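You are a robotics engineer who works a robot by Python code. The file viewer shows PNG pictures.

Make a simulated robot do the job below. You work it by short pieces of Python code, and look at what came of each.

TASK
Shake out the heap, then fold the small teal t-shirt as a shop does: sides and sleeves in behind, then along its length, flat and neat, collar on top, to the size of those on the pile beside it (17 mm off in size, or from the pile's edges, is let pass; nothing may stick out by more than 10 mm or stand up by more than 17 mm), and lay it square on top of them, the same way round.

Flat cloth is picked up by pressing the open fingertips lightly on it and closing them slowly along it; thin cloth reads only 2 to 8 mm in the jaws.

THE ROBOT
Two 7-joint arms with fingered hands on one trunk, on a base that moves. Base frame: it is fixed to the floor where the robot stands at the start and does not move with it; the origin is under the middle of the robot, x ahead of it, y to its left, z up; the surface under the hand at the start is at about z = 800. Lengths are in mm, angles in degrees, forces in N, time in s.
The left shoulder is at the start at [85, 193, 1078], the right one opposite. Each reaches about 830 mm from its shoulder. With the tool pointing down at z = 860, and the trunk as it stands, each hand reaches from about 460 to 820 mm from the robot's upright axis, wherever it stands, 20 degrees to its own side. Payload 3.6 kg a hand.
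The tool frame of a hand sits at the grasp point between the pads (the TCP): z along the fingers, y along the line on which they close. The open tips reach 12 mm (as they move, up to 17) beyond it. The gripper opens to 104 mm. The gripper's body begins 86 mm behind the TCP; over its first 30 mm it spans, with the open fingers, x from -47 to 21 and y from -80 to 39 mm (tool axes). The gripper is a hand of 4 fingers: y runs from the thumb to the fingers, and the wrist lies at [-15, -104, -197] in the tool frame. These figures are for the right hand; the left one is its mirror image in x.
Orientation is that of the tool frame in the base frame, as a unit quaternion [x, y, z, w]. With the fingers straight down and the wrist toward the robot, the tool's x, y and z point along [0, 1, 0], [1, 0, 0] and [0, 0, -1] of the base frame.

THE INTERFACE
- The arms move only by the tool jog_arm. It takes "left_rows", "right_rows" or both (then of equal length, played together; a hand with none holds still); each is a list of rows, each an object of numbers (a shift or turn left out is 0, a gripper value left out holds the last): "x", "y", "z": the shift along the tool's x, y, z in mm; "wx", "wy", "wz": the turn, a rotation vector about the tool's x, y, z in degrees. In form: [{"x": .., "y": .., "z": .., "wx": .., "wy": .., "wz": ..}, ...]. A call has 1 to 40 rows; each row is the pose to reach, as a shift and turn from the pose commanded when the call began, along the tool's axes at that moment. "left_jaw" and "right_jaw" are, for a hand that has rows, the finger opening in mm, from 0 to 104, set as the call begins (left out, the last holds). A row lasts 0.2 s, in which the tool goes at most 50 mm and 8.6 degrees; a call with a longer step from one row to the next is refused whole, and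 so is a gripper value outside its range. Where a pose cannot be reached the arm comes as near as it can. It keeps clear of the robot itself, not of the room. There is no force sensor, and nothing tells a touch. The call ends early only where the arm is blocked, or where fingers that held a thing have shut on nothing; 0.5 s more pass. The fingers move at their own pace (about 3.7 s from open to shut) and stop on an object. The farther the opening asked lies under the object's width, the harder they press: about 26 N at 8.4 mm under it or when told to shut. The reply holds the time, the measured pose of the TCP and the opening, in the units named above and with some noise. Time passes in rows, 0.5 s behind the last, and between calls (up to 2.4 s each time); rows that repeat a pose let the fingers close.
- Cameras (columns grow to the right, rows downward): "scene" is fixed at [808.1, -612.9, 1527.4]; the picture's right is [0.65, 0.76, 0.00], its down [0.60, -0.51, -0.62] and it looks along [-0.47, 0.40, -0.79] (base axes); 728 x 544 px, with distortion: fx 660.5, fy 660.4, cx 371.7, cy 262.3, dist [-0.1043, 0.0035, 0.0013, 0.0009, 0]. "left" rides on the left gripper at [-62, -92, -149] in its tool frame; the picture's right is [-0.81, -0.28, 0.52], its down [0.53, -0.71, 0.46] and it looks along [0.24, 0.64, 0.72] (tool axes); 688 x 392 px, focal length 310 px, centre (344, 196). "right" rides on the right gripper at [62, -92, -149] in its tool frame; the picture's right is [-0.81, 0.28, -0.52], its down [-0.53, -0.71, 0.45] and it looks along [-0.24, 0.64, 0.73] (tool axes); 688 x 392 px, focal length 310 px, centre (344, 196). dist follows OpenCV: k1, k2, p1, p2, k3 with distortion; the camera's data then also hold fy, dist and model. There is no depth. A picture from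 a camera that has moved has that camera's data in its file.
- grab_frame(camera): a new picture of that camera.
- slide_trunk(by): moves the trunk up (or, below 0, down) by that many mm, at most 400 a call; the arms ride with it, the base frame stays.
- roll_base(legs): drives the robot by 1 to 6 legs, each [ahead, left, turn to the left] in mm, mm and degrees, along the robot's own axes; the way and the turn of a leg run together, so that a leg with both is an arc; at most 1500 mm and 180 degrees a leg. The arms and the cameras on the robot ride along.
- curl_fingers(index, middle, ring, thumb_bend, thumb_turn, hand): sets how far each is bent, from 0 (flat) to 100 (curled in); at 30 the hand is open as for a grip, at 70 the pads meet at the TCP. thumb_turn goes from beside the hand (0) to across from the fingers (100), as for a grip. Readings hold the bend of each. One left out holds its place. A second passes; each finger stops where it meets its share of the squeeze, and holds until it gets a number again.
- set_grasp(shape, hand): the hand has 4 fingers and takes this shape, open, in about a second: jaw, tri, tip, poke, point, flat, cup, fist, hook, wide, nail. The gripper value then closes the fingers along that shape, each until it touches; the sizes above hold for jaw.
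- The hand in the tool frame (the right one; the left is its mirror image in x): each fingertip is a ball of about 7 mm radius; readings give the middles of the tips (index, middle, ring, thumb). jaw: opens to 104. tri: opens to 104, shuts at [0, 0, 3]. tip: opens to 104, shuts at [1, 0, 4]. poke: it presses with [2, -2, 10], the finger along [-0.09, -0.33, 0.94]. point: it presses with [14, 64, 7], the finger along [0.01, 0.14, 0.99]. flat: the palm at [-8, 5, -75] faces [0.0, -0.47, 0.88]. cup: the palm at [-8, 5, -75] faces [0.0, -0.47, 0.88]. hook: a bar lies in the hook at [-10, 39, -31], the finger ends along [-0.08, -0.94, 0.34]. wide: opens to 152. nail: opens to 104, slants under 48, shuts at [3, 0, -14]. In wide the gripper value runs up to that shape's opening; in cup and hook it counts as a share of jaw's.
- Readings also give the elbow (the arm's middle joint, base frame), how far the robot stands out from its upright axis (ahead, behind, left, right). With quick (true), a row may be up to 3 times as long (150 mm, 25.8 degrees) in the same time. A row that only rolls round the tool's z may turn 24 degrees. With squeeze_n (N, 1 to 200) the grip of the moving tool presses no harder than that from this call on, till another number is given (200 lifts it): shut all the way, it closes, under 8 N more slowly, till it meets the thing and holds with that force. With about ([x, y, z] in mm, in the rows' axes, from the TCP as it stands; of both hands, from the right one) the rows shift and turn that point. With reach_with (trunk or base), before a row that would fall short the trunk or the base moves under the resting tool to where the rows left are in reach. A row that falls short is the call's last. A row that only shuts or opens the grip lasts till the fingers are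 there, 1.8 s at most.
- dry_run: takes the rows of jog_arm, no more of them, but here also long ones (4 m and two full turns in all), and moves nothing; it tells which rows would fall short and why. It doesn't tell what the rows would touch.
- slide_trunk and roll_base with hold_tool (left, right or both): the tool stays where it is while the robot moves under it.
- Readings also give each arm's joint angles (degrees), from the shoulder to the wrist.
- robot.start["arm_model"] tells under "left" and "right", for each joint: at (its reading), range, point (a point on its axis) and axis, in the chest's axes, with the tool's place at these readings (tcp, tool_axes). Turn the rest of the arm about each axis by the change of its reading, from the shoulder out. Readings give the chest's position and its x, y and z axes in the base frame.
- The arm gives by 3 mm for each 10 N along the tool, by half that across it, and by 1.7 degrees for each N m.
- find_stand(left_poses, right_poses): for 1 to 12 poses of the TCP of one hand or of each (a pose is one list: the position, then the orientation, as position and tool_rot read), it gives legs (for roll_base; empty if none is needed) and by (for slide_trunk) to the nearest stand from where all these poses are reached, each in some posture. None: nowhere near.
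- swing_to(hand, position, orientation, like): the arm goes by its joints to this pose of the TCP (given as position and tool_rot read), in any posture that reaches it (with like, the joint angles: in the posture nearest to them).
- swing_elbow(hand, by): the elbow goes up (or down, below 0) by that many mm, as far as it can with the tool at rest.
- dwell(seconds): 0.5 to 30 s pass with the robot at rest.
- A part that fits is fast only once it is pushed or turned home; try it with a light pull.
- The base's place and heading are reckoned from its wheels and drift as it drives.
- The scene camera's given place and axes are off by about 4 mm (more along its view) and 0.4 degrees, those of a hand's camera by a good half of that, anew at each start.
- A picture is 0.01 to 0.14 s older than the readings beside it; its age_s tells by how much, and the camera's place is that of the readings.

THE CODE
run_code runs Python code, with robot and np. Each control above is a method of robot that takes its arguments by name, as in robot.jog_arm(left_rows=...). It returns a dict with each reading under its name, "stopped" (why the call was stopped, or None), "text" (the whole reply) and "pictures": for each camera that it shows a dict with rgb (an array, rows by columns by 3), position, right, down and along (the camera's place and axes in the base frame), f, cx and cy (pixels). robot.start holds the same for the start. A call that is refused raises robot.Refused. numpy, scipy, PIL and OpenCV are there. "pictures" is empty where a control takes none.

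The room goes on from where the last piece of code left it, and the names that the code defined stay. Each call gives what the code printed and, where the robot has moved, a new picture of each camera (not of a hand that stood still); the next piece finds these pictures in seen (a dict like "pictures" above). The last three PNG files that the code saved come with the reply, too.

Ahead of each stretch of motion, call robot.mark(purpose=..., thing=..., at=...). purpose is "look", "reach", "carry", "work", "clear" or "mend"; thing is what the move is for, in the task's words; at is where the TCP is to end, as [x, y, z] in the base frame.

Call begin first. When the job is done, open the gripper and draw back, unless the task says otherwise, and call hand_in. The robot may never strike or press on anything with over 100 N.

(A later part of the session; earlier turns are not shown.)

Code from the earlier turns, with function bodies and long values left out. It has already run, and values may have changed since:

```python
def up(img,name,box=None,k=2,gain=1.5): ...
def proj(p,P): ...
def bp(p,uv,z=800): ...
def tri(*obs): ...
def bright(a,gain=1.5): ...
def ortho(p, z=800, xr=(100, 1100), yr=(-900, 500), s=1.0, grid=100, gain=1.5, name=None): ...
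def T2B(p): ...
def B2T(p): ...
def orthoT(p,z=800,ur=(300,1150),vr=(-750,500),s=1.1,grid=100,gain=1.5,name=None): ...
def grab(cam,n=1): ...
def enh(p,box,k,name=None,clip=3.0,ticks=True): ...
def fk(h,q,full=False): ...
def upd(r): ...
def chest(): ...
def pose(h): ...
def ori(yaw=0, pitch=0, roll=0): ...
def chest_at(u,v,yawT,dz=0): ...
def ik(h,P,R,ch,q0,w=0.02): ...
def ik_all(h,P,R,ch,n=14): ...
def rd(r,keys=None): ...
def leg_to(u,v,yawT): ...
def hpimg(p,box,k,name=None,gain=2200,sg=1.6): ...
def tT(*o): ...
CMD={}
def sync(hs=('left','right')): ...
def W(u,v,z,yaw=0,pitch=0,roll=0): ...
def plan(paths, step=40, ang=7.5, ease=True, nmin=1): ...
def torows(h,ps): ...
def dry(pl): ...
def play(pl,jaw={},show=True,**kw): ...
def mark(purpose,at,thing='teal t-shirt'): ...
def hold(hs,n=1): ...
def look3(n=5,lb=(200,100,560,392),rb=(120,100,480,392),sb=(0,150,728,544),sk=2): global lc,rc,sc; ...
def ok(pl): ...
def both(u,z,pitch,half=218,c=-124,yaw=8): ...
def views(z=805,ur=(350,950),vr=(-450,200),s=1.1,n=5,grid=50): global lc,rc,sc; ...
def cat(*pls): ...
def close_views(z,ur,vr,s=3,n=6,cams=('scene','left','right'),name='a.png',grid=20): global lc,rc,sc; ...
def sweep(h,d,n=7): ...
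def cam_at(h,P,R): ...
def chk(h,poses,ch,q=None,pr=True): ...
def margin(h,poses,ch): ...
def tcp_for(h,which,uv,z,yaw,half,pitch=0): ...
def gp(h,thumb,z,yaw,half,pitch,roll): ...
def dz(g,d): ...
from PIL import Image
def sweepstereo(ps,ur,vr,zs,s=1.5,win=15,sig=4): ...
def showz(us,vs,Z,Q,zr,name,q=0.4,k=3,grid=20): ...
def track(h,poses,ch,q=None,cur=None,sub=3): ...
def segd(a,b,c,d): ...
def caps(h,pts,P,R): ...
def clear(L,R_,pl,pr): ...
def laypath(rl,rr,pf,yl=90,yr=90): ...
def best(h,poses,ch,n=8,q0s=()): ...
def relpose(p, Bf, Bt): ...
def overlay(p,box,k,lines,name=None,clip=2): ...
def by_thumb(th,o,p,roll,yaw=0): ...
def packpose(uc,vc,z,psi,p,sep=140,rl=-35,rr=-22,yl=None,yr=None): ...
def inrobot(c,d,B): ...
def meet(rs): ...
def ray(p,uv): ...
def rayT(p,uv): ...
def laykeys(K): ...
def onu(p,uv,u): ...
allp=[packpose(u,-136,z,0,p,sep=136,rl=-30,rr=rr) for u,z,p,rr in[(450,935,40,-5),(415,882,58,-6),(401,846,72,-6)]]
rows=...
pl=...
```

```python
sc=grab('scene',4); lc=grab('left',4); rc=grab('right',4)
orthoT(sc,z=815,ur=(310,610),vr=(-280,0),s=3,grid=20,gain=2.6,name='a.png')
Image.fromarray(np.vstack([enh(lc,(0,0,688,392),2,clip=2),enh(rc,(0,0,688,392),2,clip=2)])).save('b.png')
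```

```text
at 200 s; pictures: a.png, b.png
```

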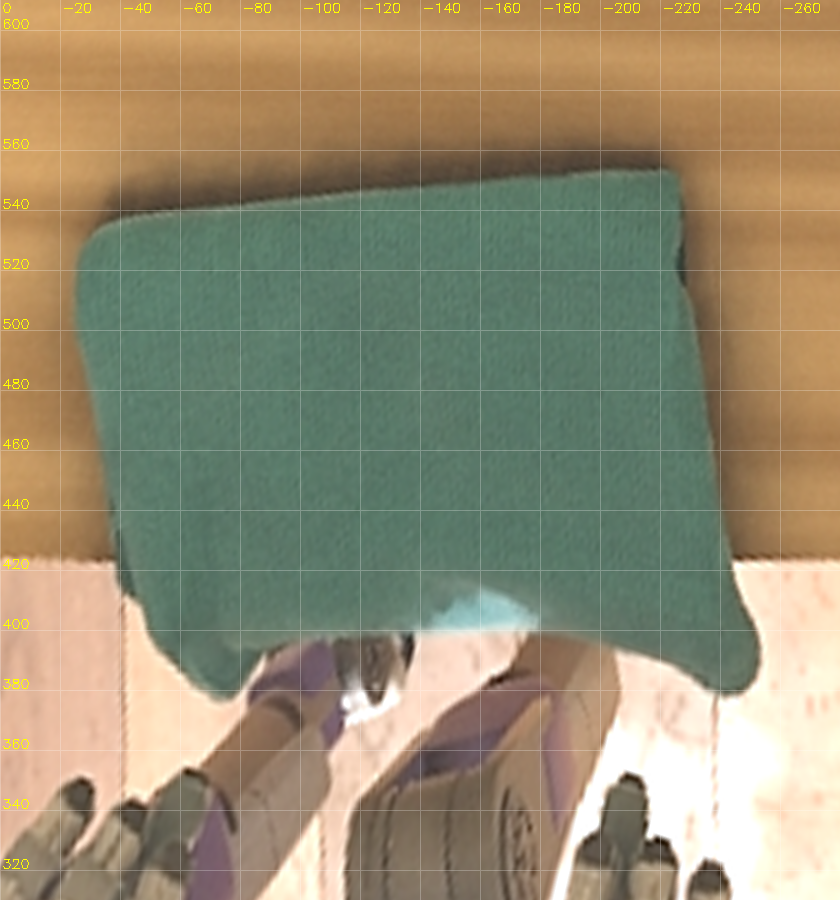

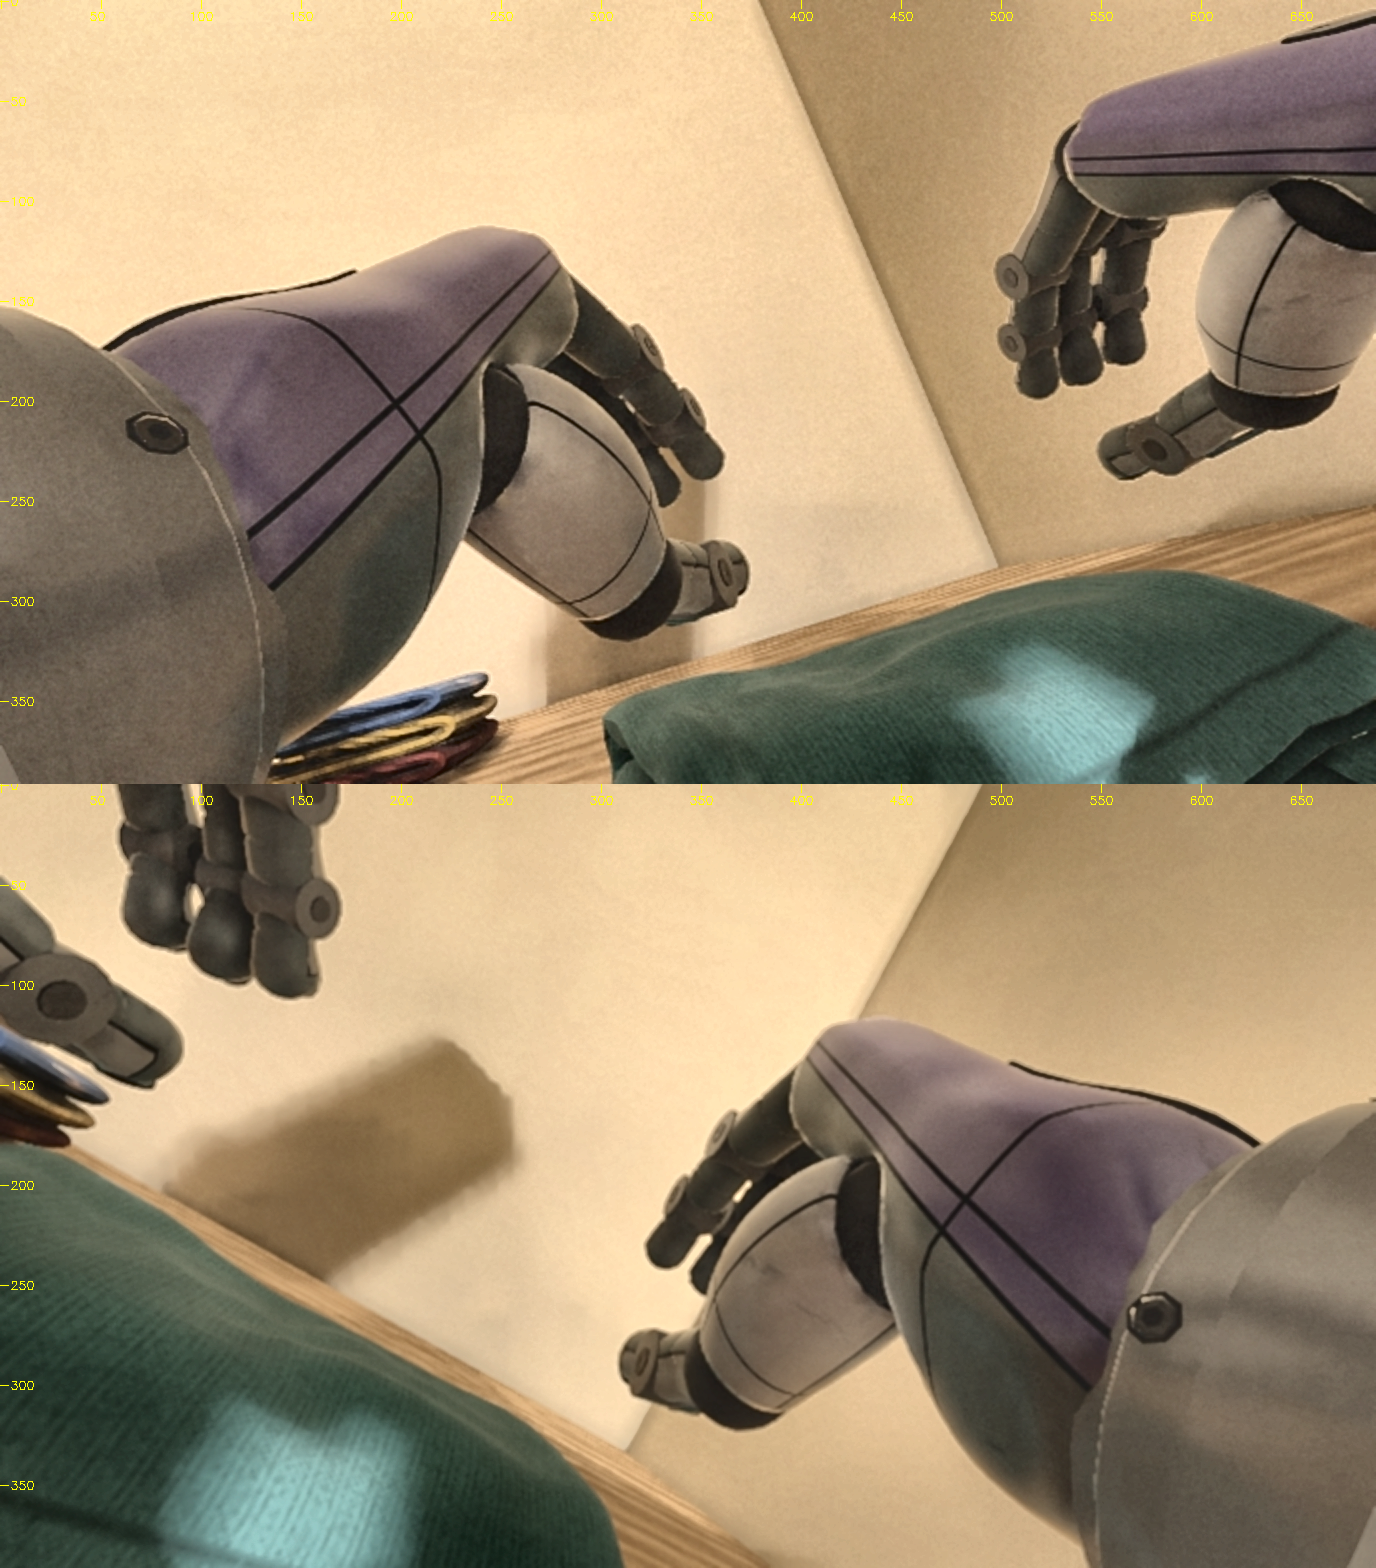

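```python
pl=plan({'left':[W(350,-66,872,0,64,-32),W(322,-62,830,0,62,-32),W(320,-62,800,0,62,-32)],'right':[W(350,-210,872,0,65,-5),W(324,-214,830,0,64,-3),W(320,-214,800,0,64,-2)]},step=22)
if ok(pl):
    mark('mend',pl['right'][-1][0])
    r=play(pl,jaw={'left':50,'right':50})
    sc=grab('scene',4); lc=grab('left',6); rc=grab('right',6)
    enh(lc,(300,130,640,392),4,'b.png',clip=2.5); enh(rc,(0,40,380,380),4,'c.png',clip=2.5)
```

```text
dry 8 rows: every row is in reach
t 202.0 stopped None
left T [319.5 -61.8 799.9] ypr [  0.2  62.2 -32.4] open 49.8 q [ 31.  -2. -40.  99. -49.   6.  62.] elb [-138.  163.  768.]
right T [ 319.8 -214.   799.5] ypr [-0.3 64.  -1.7] open 49.1 q [ 47.  75. -81. 128. -72. -98. 122.] elb [  88. -447.  974.]
base T [-176.4  -22.4] 18.8 chest [-1.100e+02 -1.000e+00  1.091e+03] [0.8294, -0.0559, -0.5559]
NOTE ["left joints allow a turn about the tool's z of: [280.0, -20.0]", "right joints allow a turn about the tool's z of: [180.0, -260.0]"]
at 202 s; pictures: scene, right, left, b.png, c.png
```

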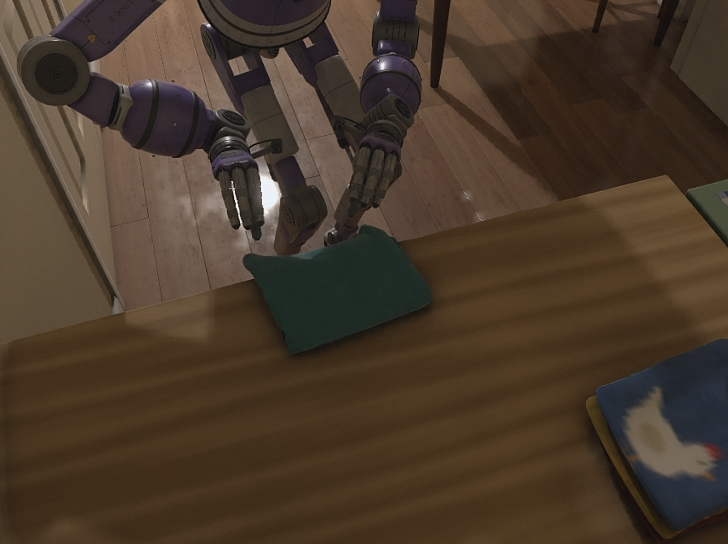

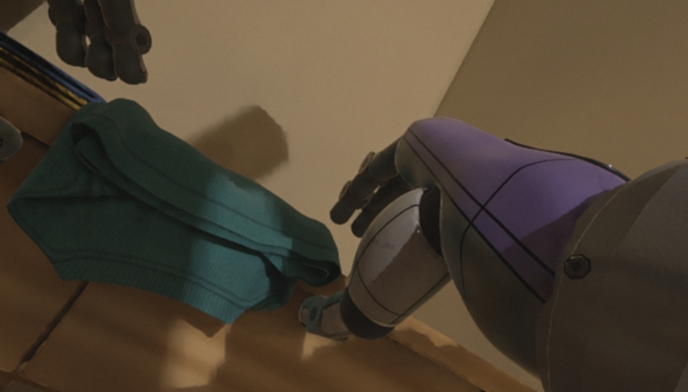

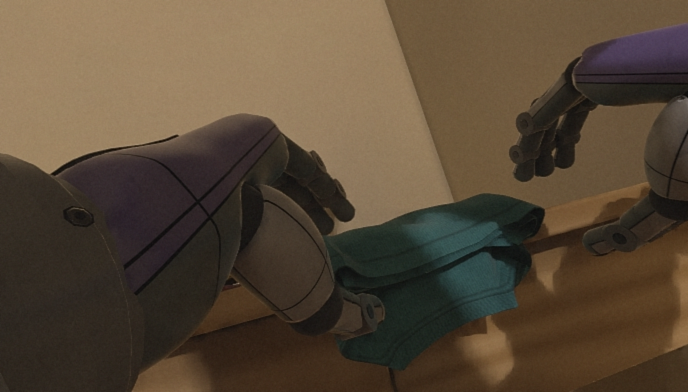

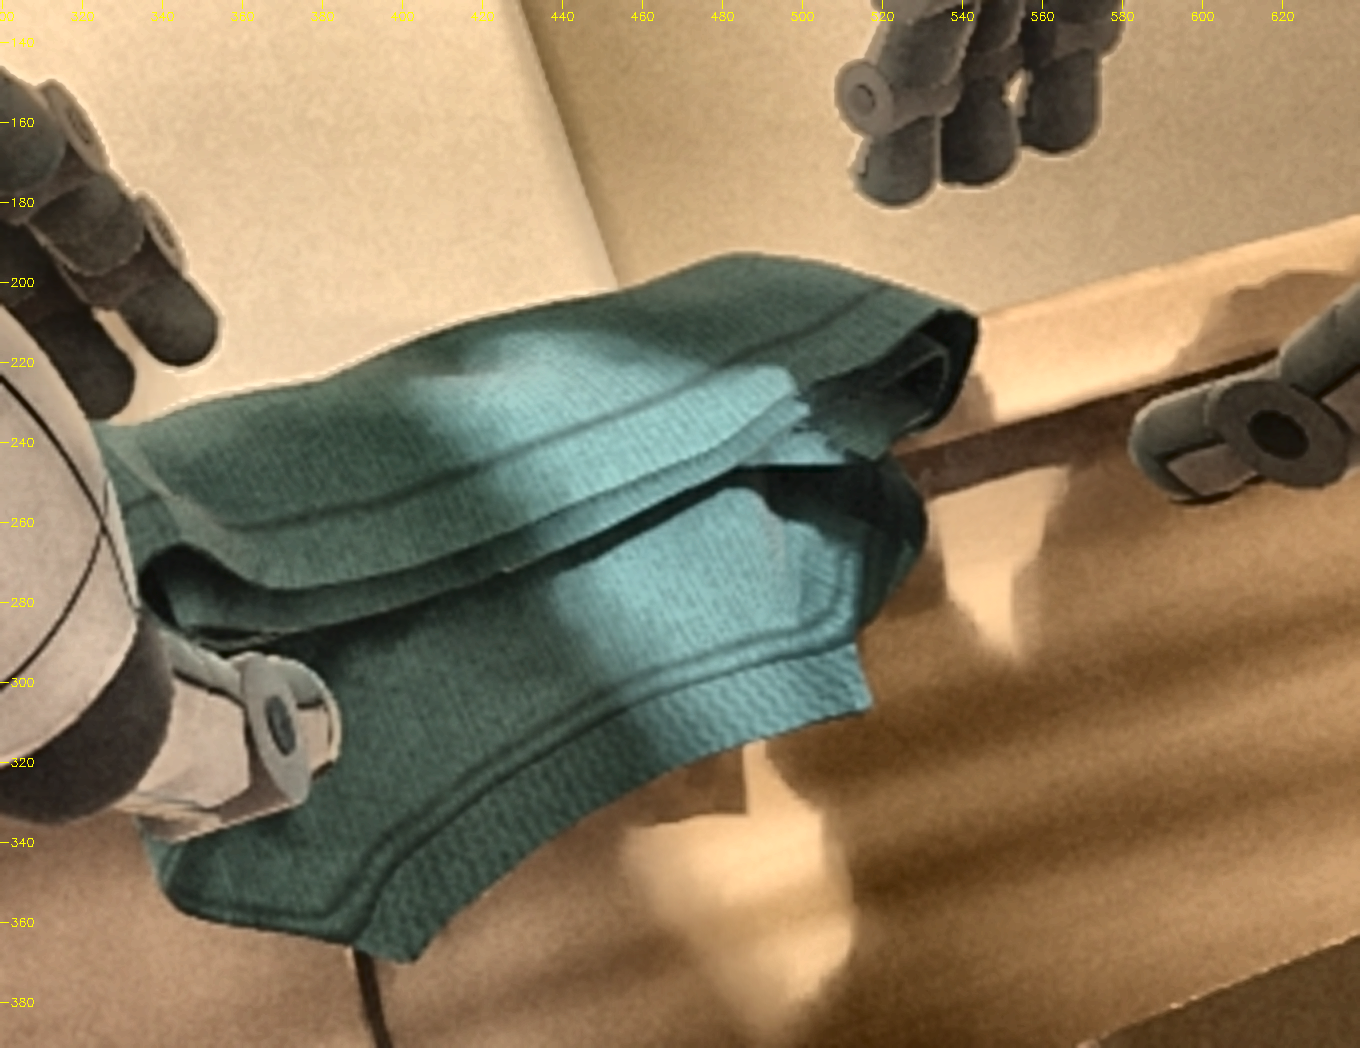

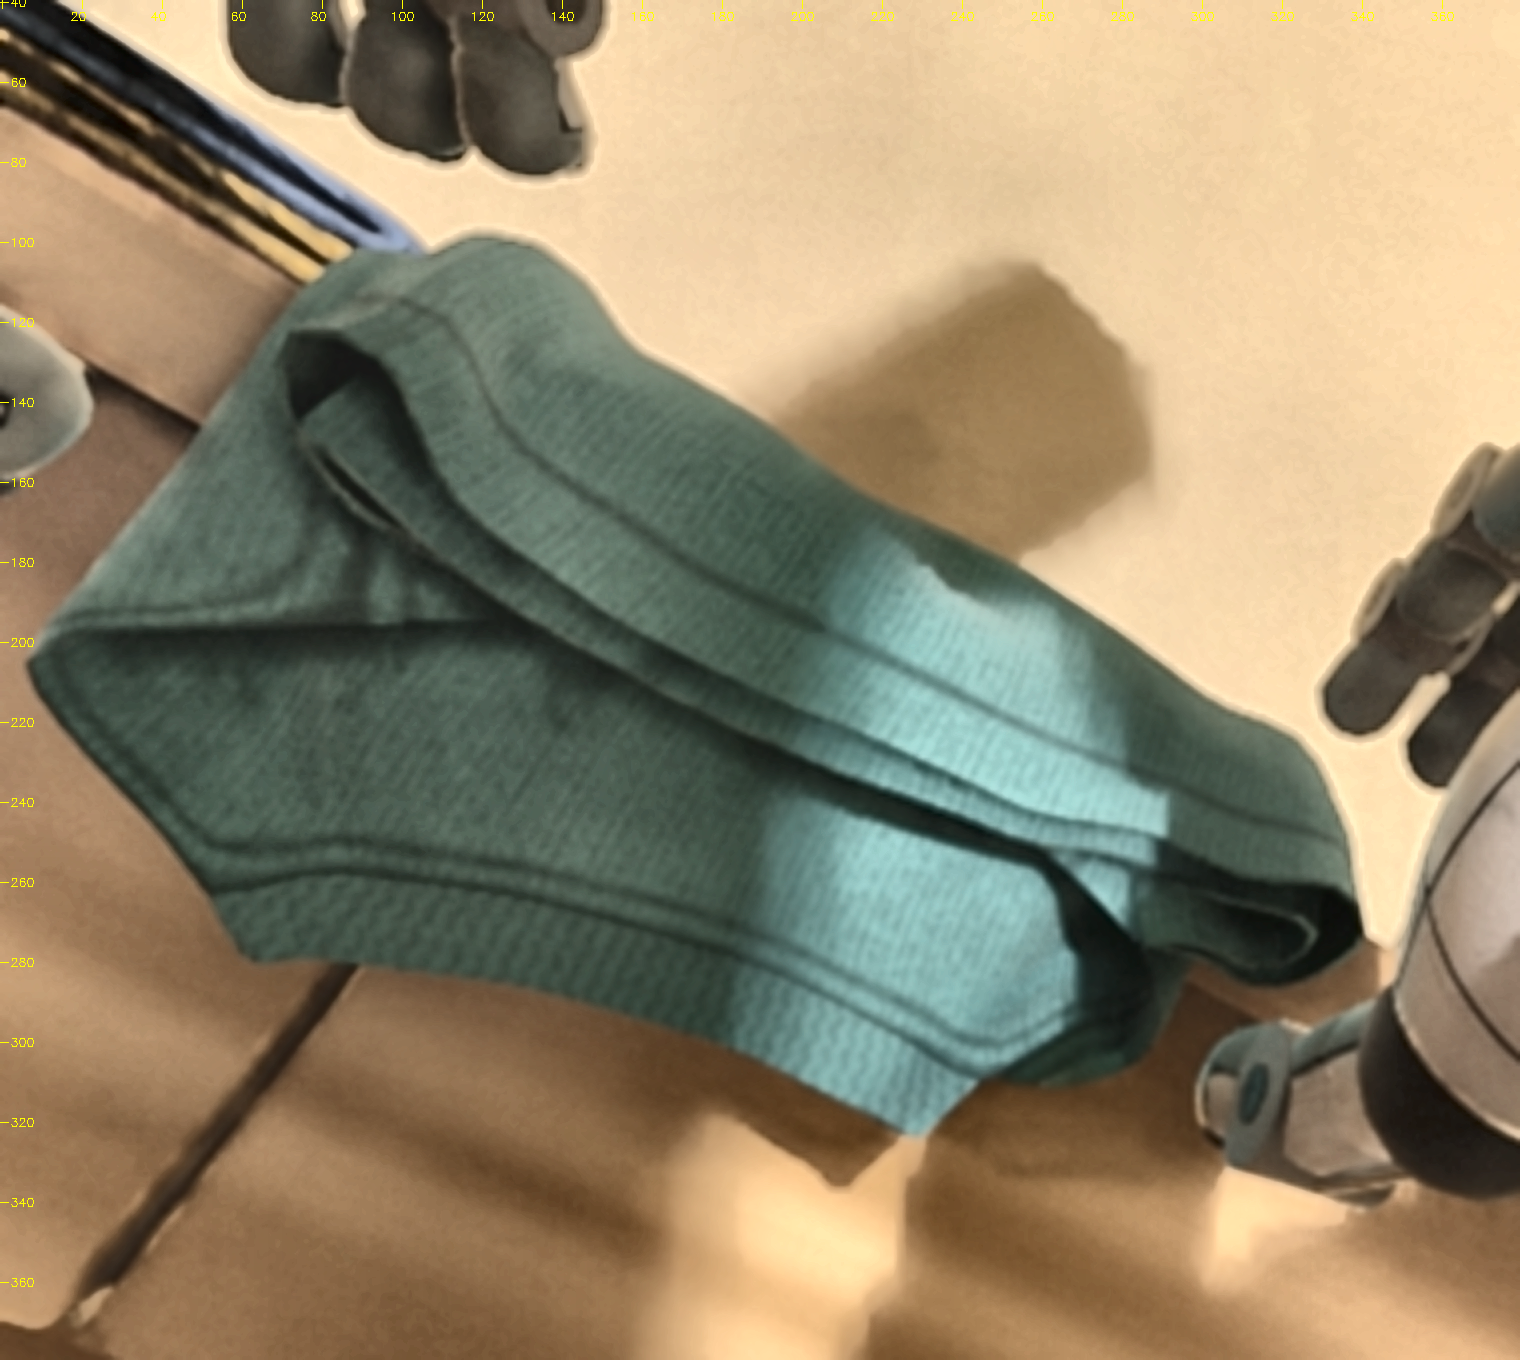

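```python
for nm,l,r_ in[('hemR outer',(544,209),(340,269)),('hemR low',(531,235),(322,285)),('flapR',(518,245),(288,276)),('neckR',(516,306),(230,323)),('shR',(530,263),(286,300)),('hemL top',(345,266),(92,128)),('hemL outer',(334,274),(71,124)),('hemL low',(342,286),(76,150)),('neckL',(403,369),(61,279)),('shL',(342,354),(7,204)),('seamL',(386,365),(52,262))]:
    print(nm,tT((lc,l),(rc,r_)))
print('scene hemL',B2T(bp(sc,(365,226),795)).round(),'hemR',B2T(bp(sc,(245,255),795)).round())
o=sweepstereo([lc,rc],(340,430),(-250,-30),np.arange(740,840,1.0),s=2,win=15); showz(*o,(740,840),'a.png',k=3,grid=10)
```

```text
hemR outer (array([ 358.3, -233.4,  796.9]), array([1.5, 1.5]))
hemR low (array([ 390.4, -239.3,  779.7]), array([0.2, 0.2]))
flapR (array([ 364.9, -204.6,  774.9]), array([1.3, 1.3]))
neckR (array([ 370. , -188.3,  731.4]), array([1.3, 1.3]))
shR (array([ 371.4, -214. ,  759.2]), array([0.6, 0.6]))
hemL top (array([352.3, -64.1, 792.3]), array([1.6, 1.6]))
hemL outer (array([352.7, -55.5, 788.7]), array([1.8, 1.8]))
hemL low (array([365.2, -60.3, 778.6]), array([2.3, 2.3]))
neckL (array([381.7, -91.7, 710.4]), array([1.5, 1.5]))
shL (array([373.1, -50. , 734.9]), array([1.1, 1.1]))
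seamL (array([386.7, -81.1, 715. ]), array([1.5, 1.5]))
scene hemL [364. -67. 795.] hemR [ 363. -247.  795.]
at 202 s; pictures: a.png
```

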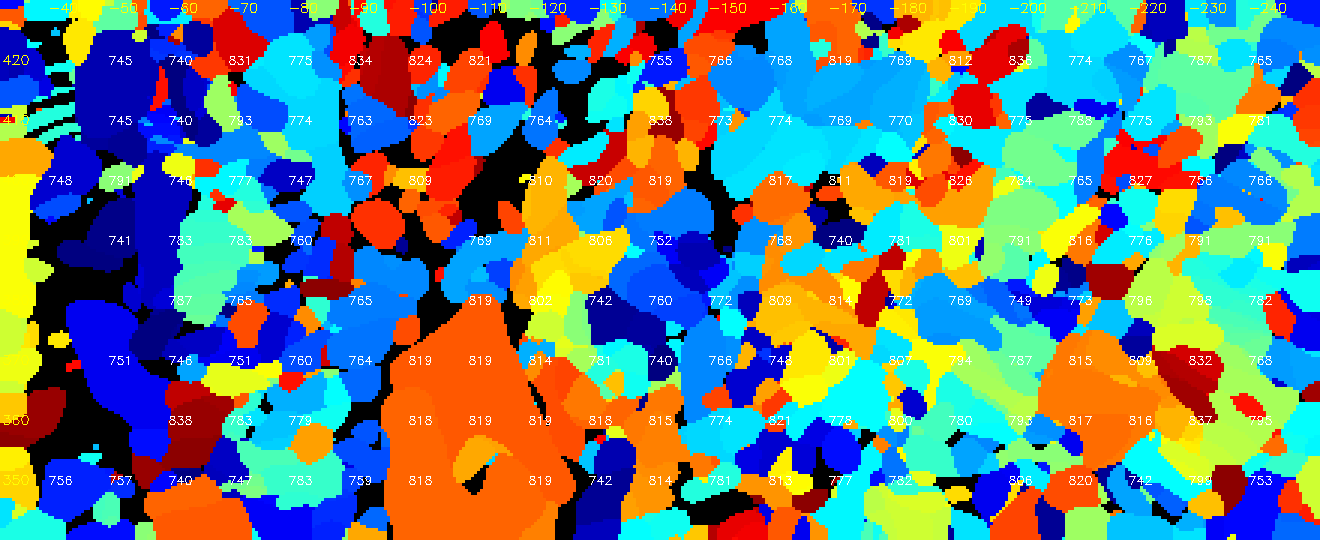

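```python
pl=plan({'left':[by_thumb((322,-66,762),76,65,-33),by_thumb((350,-71,759),76,67,-33),by_thumb((374,-72,762),76,67,-33)],
         'right':[by_thumb((322,-218,764),76,66,-2),by_thumb((350,-222,763),76,68,-2),by_thumb((375,-223,766),76,68,-2)]},step=12)
rows={'left':[],'right':[]}
O=[76,60,42,24,8,0]
for i in range(15):
    o=max(0,76-5.6*(i+1)); f=lambda a:np.interp(-o,[-x for x in O],a)
    rows['left'].append(by_thumb((f([374,375,376,377,378,379]),f([-72,-72,-72,-72,-72,-72]),f([762,782,802,818,827,830])),o,67,-33))
    rows['right'].append(by_thumb((f([375,376,377,378,379,380]),f([-223,-222,-221,-220,-219,-219]),f([766,784,803,818,827,830])),o,68,-2))
if ok(cat(pl,rows)):
    r=play(pl,jaw={'left':76,'right':76})
    lc=grab('left',5); rc=grab('right',5)
    enh(lc,(280,100,688,392),3,'b.png',clip=2.5); enh(rc,(0,0,400,392),3,'c.png',clip=2.5)
```

```text
dry 23 rows: every row is in reach
t 204.0 stopped None
left T [390.  -70.3 804.6] ypr [  0.3  66.9 -33.2] open 74.9 q [ 42.  -9. -37.  81. -33.  15.  45.] elb [-69. 144. 781.]
right T [ 389.3 -222.9  809. ] ypr [-0.3 68.1 -1.7] open 74.6 q [ 55.  74. -80. 118. -68. -91. 127.] elb [ 105. -440.  975.]
base T [-176.3  -22.5] 18.8 chest [-1.10e+02 -1.00e+00  1.09e+03] [0.8293, -0.0558, -0.556]
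NOTE ["left joints allow a turn about the tool's z of: [270.0, -20.0]", "right joints allow a turn about the tool's z of: [210.0, -100.0]"]
at 204 s; pictures: scene, right, left, b.png, c.png
```

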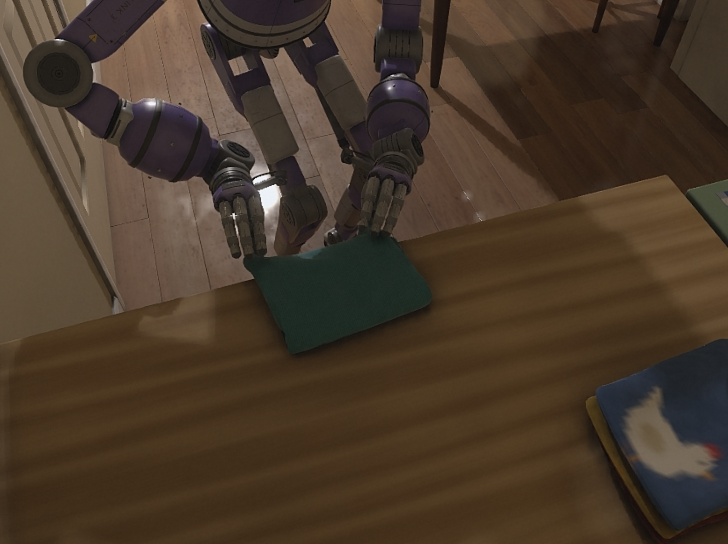

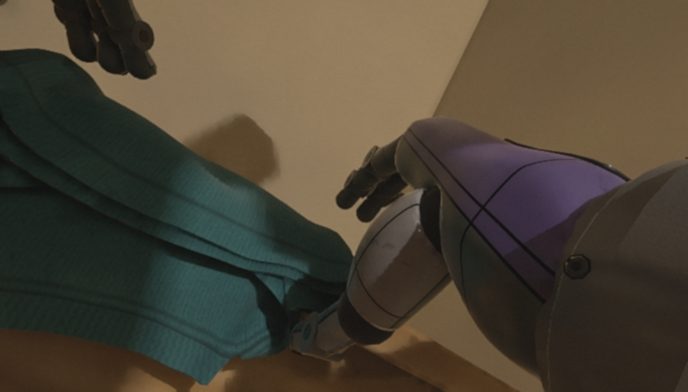

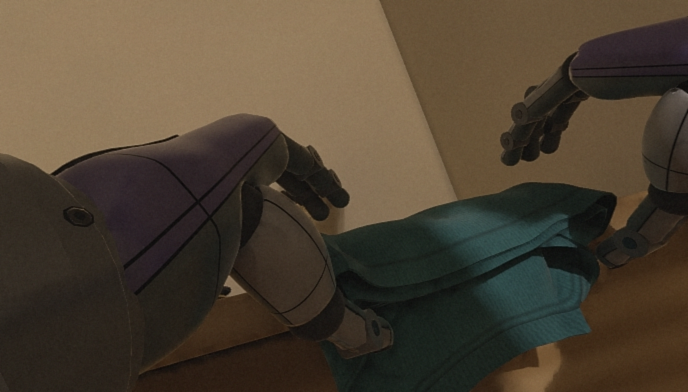

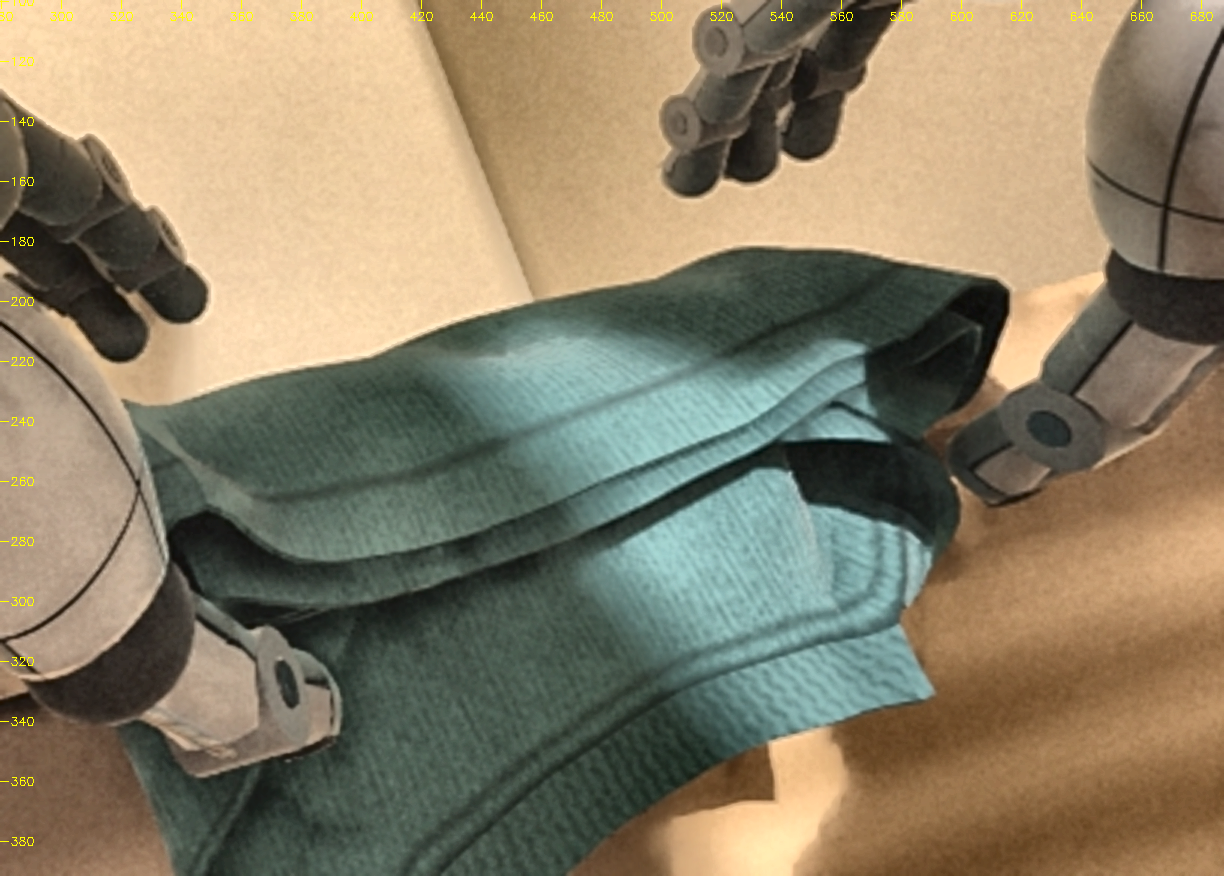

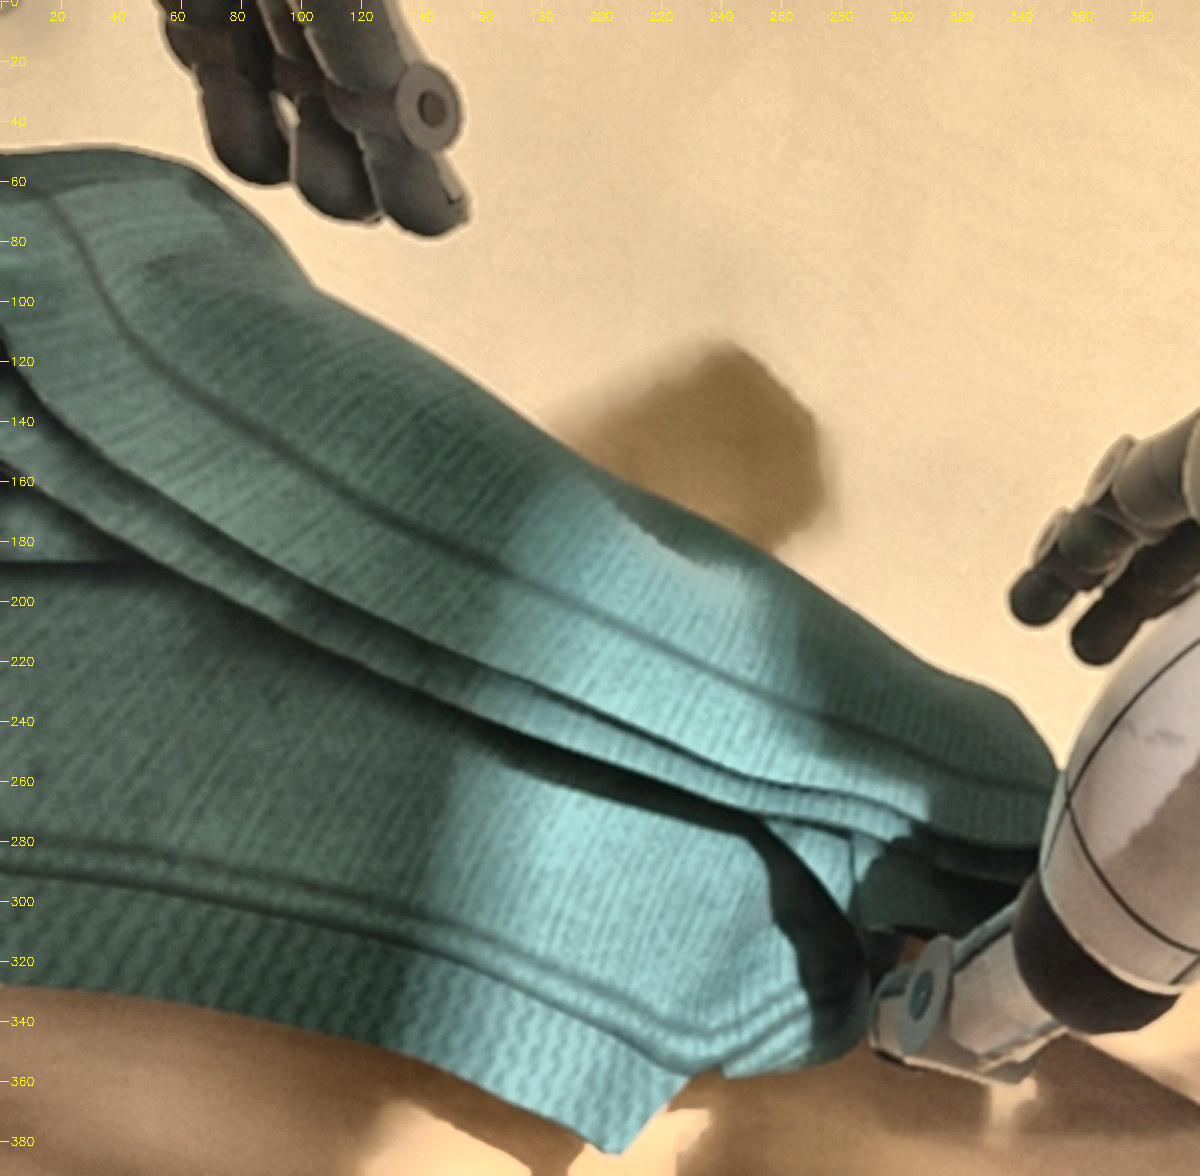

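```python
rows={'left':[],'right':[]}
for i in range(15):
    o=max(0,75-5.6*(i+1)); f=lambda a:np.interp(-o,[-x for x in O],a)
    rows['left'].append(by_thumb((f([374,375,377,379,380,381]),f([-72,-73,-73,-73,-73,-73]),f([762,782,801,816,824,827])),o,67,-33))
    rows['right'].append(by_thumb((f([375,376,378,380,381,382]),f([-223,-218,-215,-215,-215,-215]),f([766,783,801,816,824,827])),o,68,-2))
if ok(rows):
    r=play(rows,jaw={'left':0,'right':0})
    sc=grab('scene',4); lc=grab('left',5); rc=grab('right',5)
    enh(lc,(280,100,688,392),3,'b.png',clip=2.5); enh(rc,(0,0,400,392),3,'c.png',clip=2.5); enh(sc,(220,170,460,380),4,'a.png',clip=2.0)
```

```text
dry 15 rows: every row is in reach
t 207.8 stopped None
left T [381.4 -71.6 834.7] ypr [  0.3  66.9 -33.2] open 0.0 q [ 45.  -4. -43.  89.  -7.   7.  25.] elb [-66. 170. 780.]
right T [ 382.3 -214.9  834.8] ypr [-0.2 68.2 -1.9] open 0.0 q [ 56.  76. -79. 124. -66. -92. 123.] elb [ 102. -446.  987.]
base T [-176.3  -22.5] 18.8 chest [-1.100e+02 -1.000e+00  1.091e+03] [0.8294, -0.0559, -0.5558]
NOTE ["left joints allow a turn about the tool's z of: [180.0, -20.0]", "right joints allow a turn about the tool's z of: [200.0, -100.0]"]
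at 208 s; pictures: scene, right, left, b.png, c.png, a.png
```

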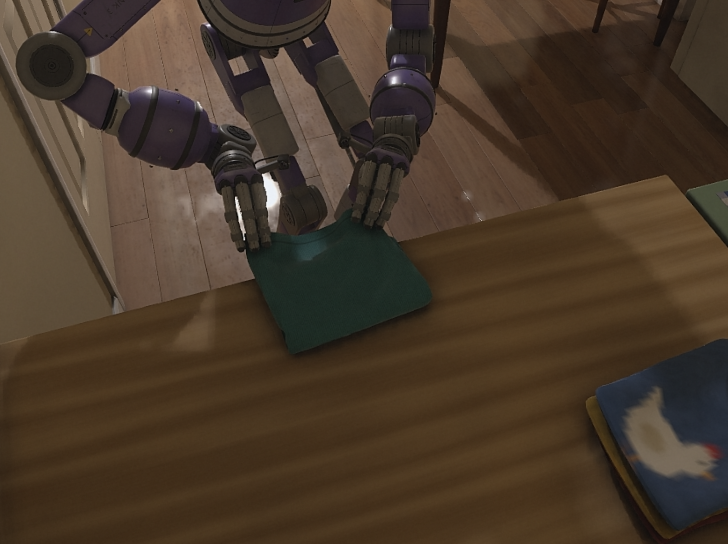

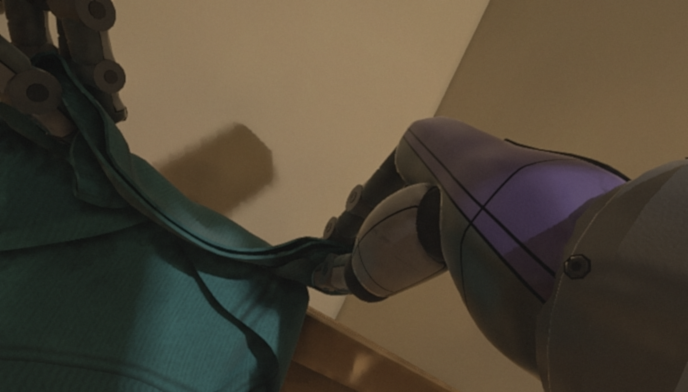

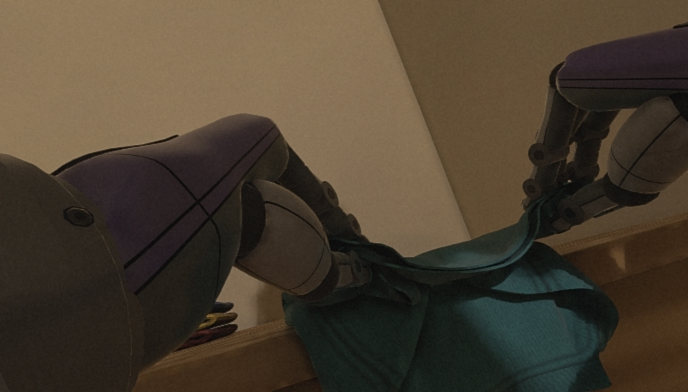

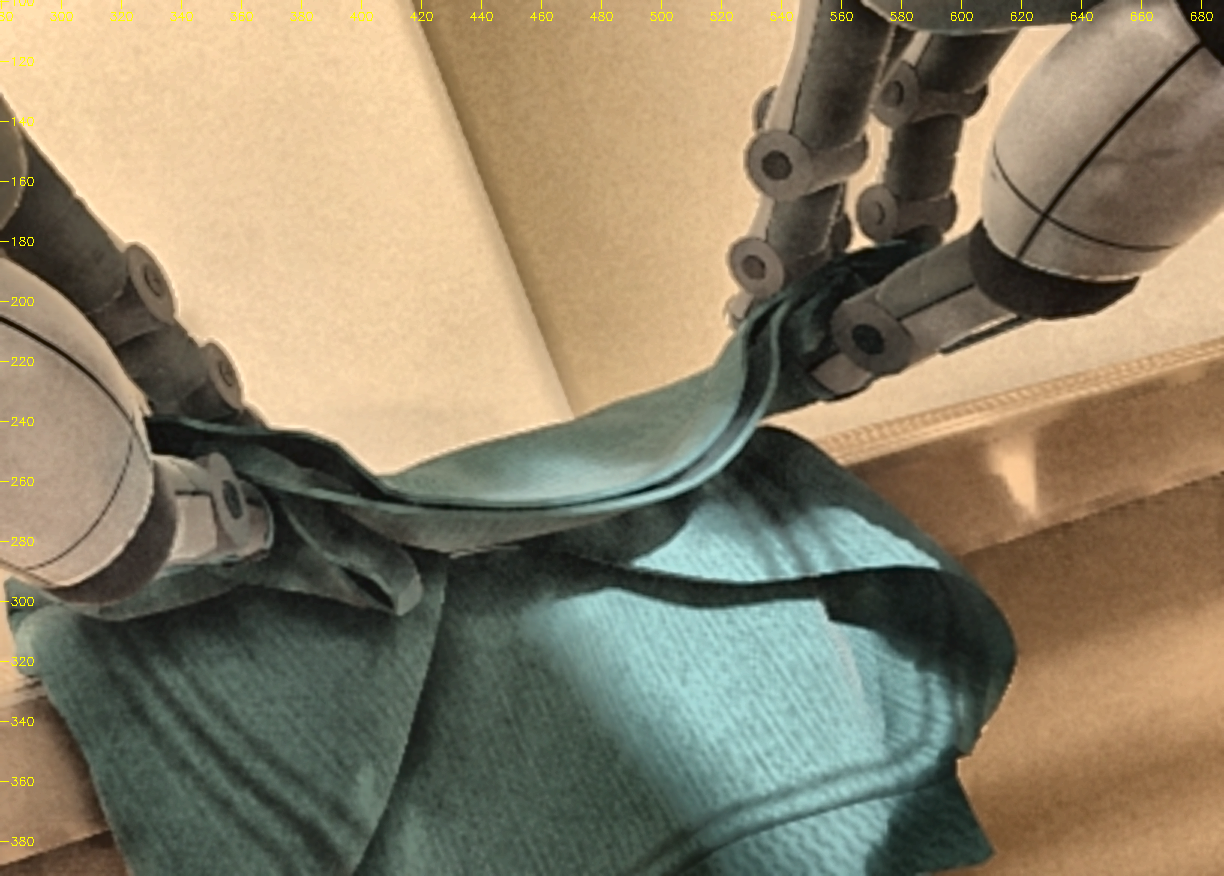

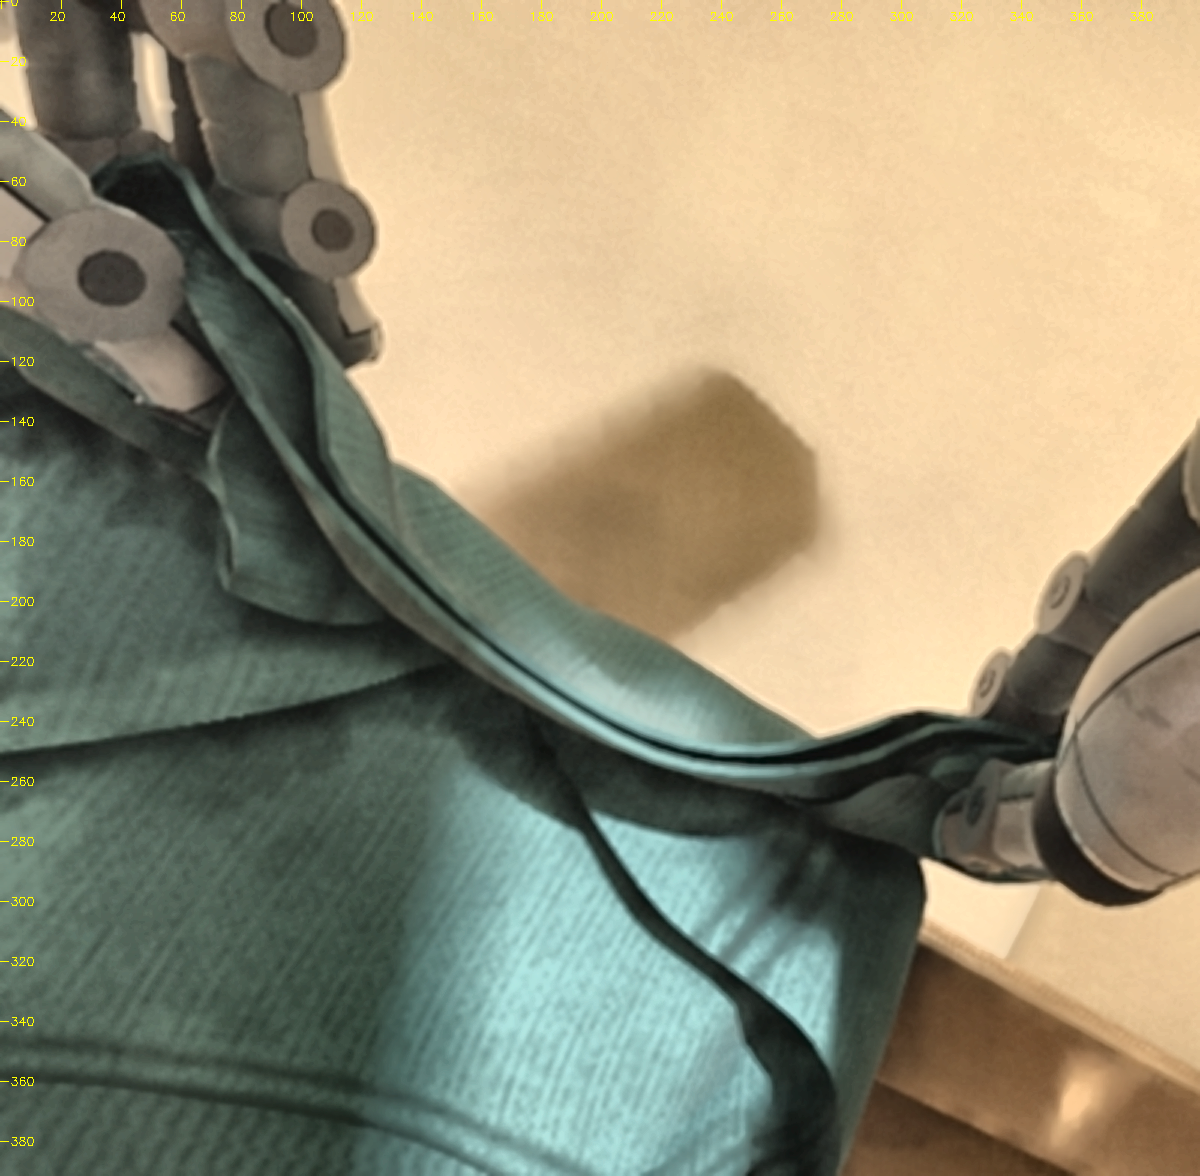

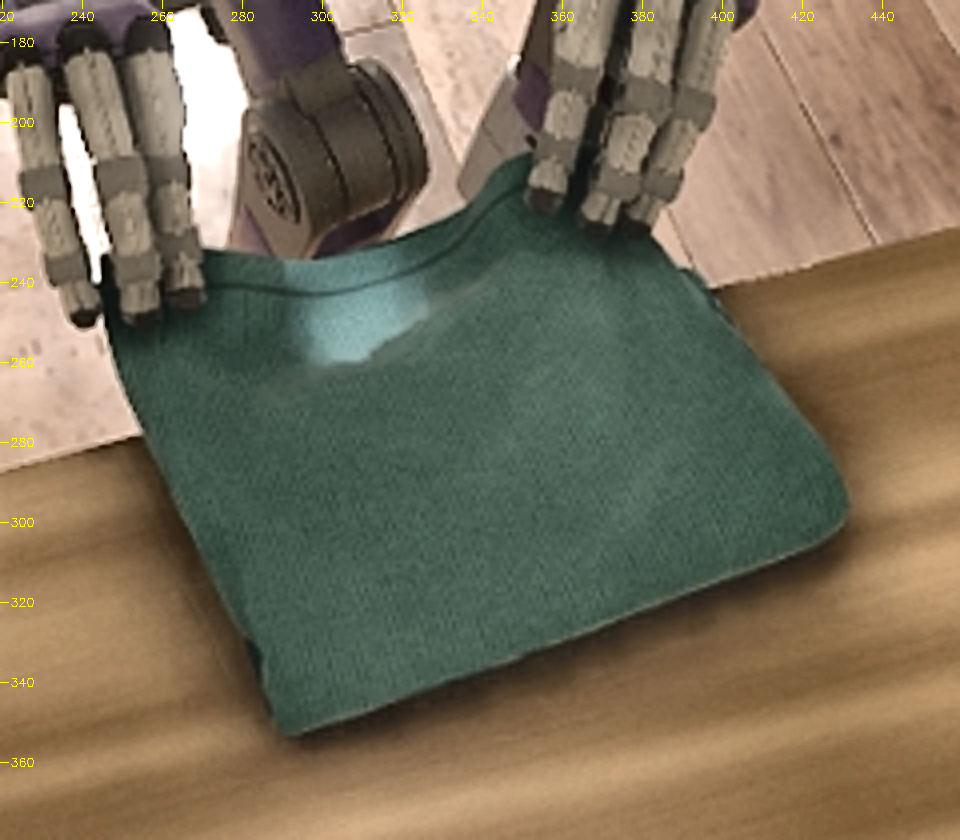

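```python
allp=[packpose(u,v,z,0,p,sep=144,rl=rl,rr=-2) for u,v,z,p,rl in[(402,-142,886,55,-32),(447,-140,934,41,-30),(508,-138,962,27,-28),(565,-137,975,20,-25)]]
pl=plan({'left':[a for a,b in allp],'right':[b for a,b in allp]},step=24,ang=6.5)
if ok(pl):
    mark('mend',T2B([772,-208,828]))
    r=play(pl)
    sc=grab('scene',4); lc=grab('left',5); rc=grab('right',5)
    Image.fromarray(np.vstack([enh(lc,(0,0,688,392),2,clip=2),enh(rc,(0,0,688,392),2,clip=2)])).save('b.png')
for B in[(60,-15,0),(100,-15,0),(100,-25,8),(140,-25,8),(60,-40,0),(100,-50,0)]:
    ch=chest_at(*B); allp=[packpose(u,-137,z,0,p,sep=144,rl=rl,rr=0) for u,z,p,rl in[(565,975,20,-25),(660,950,3,-22),(735,890,-13,-20),(772,828,-22,-18)]]
    L=track('left',[a for a,b in allp],ch,np.array([110,10,-70,90,30,-60,60.])); R_=track('right',[b for a,b in allp],ch)
    print(B,'L',[(round(a[1]),round(a[2])) for a in L],L[-1][0].round(),'R',[(round(a[1]),round(a[2])) for a in R_],R_[0][0].round(),'elb v',min(a[3][3][1] for a in R_).round())
```

```text
dry 12 rows: every row is in reach
t 214.1 stopped None
left T [565.2 -65.3 974.5] ypr [ -0.1  19.9 -24.9] open 0.0 q [116. -17. -63.  39.  48. -42.  43.] elb [ 156.  167. 1055.]
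right T [ 565.5 -209.9  975.3] ypr [-0.  19.9 -2. ] open 0.0 q [ 99.  66. -49.  98.  40. -70.  46.] elb [ 190. -395. 1035.]
base T [-176.3  -22.5] 18.8 chest [-1.100e+02 -1.000e+00  1.091e+03] [0.8295, -0.0558, -0.5557]
NOTE ["left joints allow a turn about the tool's z of: [10.0, -20.0]", "right joints allow a turn about the tool's z of: [130.0, -110.0]"]
(60, -15, 0) L [(0, 12), (0, 31), (0, 31), (13, 9)] [116. -11. -54.  11.  60. -68.  28.] R [(0, 3), (0, 25), (0, 28), (0, 13)] [ 98.  62. -50. 141.  42. -89.  66.] elb v -478.0
(100, -15, 0) L [(0, 4), (0, 26), (0, 32), (0, 24)] [108.   1. -57.  42.  58. -77.  43.] R [(27, 2), (0, 27), (0, 31), (0, 34)] [115.  67. -65. 142.  50. -86.  71.] elb v -490.0
(100, -25, 8) L [(0, 9), (0, 29), (0, 25), (3, 4)] [116. -19. -56.  11.  61. -69.  28.] R [(47, 2), (0, 21), (0, 37), (0, 38)] [126.  78. -74. 142.  56. -83.  71.] elb v -492.0
(140, -25, 8) L [(0, 2), (0, 23), (0, 29), (0, 19)] [106.  -4. -59.  50.  57. -80.  47.] R [(75, 2), (0, 12), (0, 33), (0, 41)] [139.  80. -82. 142.  65. -84.  69.] elb v -496.0
(60, -40, 0) L [(0, 9), (0, 33), (0, 35), (8, 9)] [117.  -9. -54.  11.  62. -69.  25.] R [(0, 3), (0, 23), (0, 27), (0, 13)] [100.  56. -52. 141.  39. -95.  68.] elb v -484.0
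(100, -50, 0) L [(5, 2), (0, 28), (0, 33), (0, 30)] [108.   7. -59.  48.  61. -78.  43.] R [(27, 2), (0, 26), (0, 29), (0, 33)] [116.  57. -66. 142.  47. -95.  76.] elb v -495.0
at 214 s; pictures: scene, right, left, b.png
```

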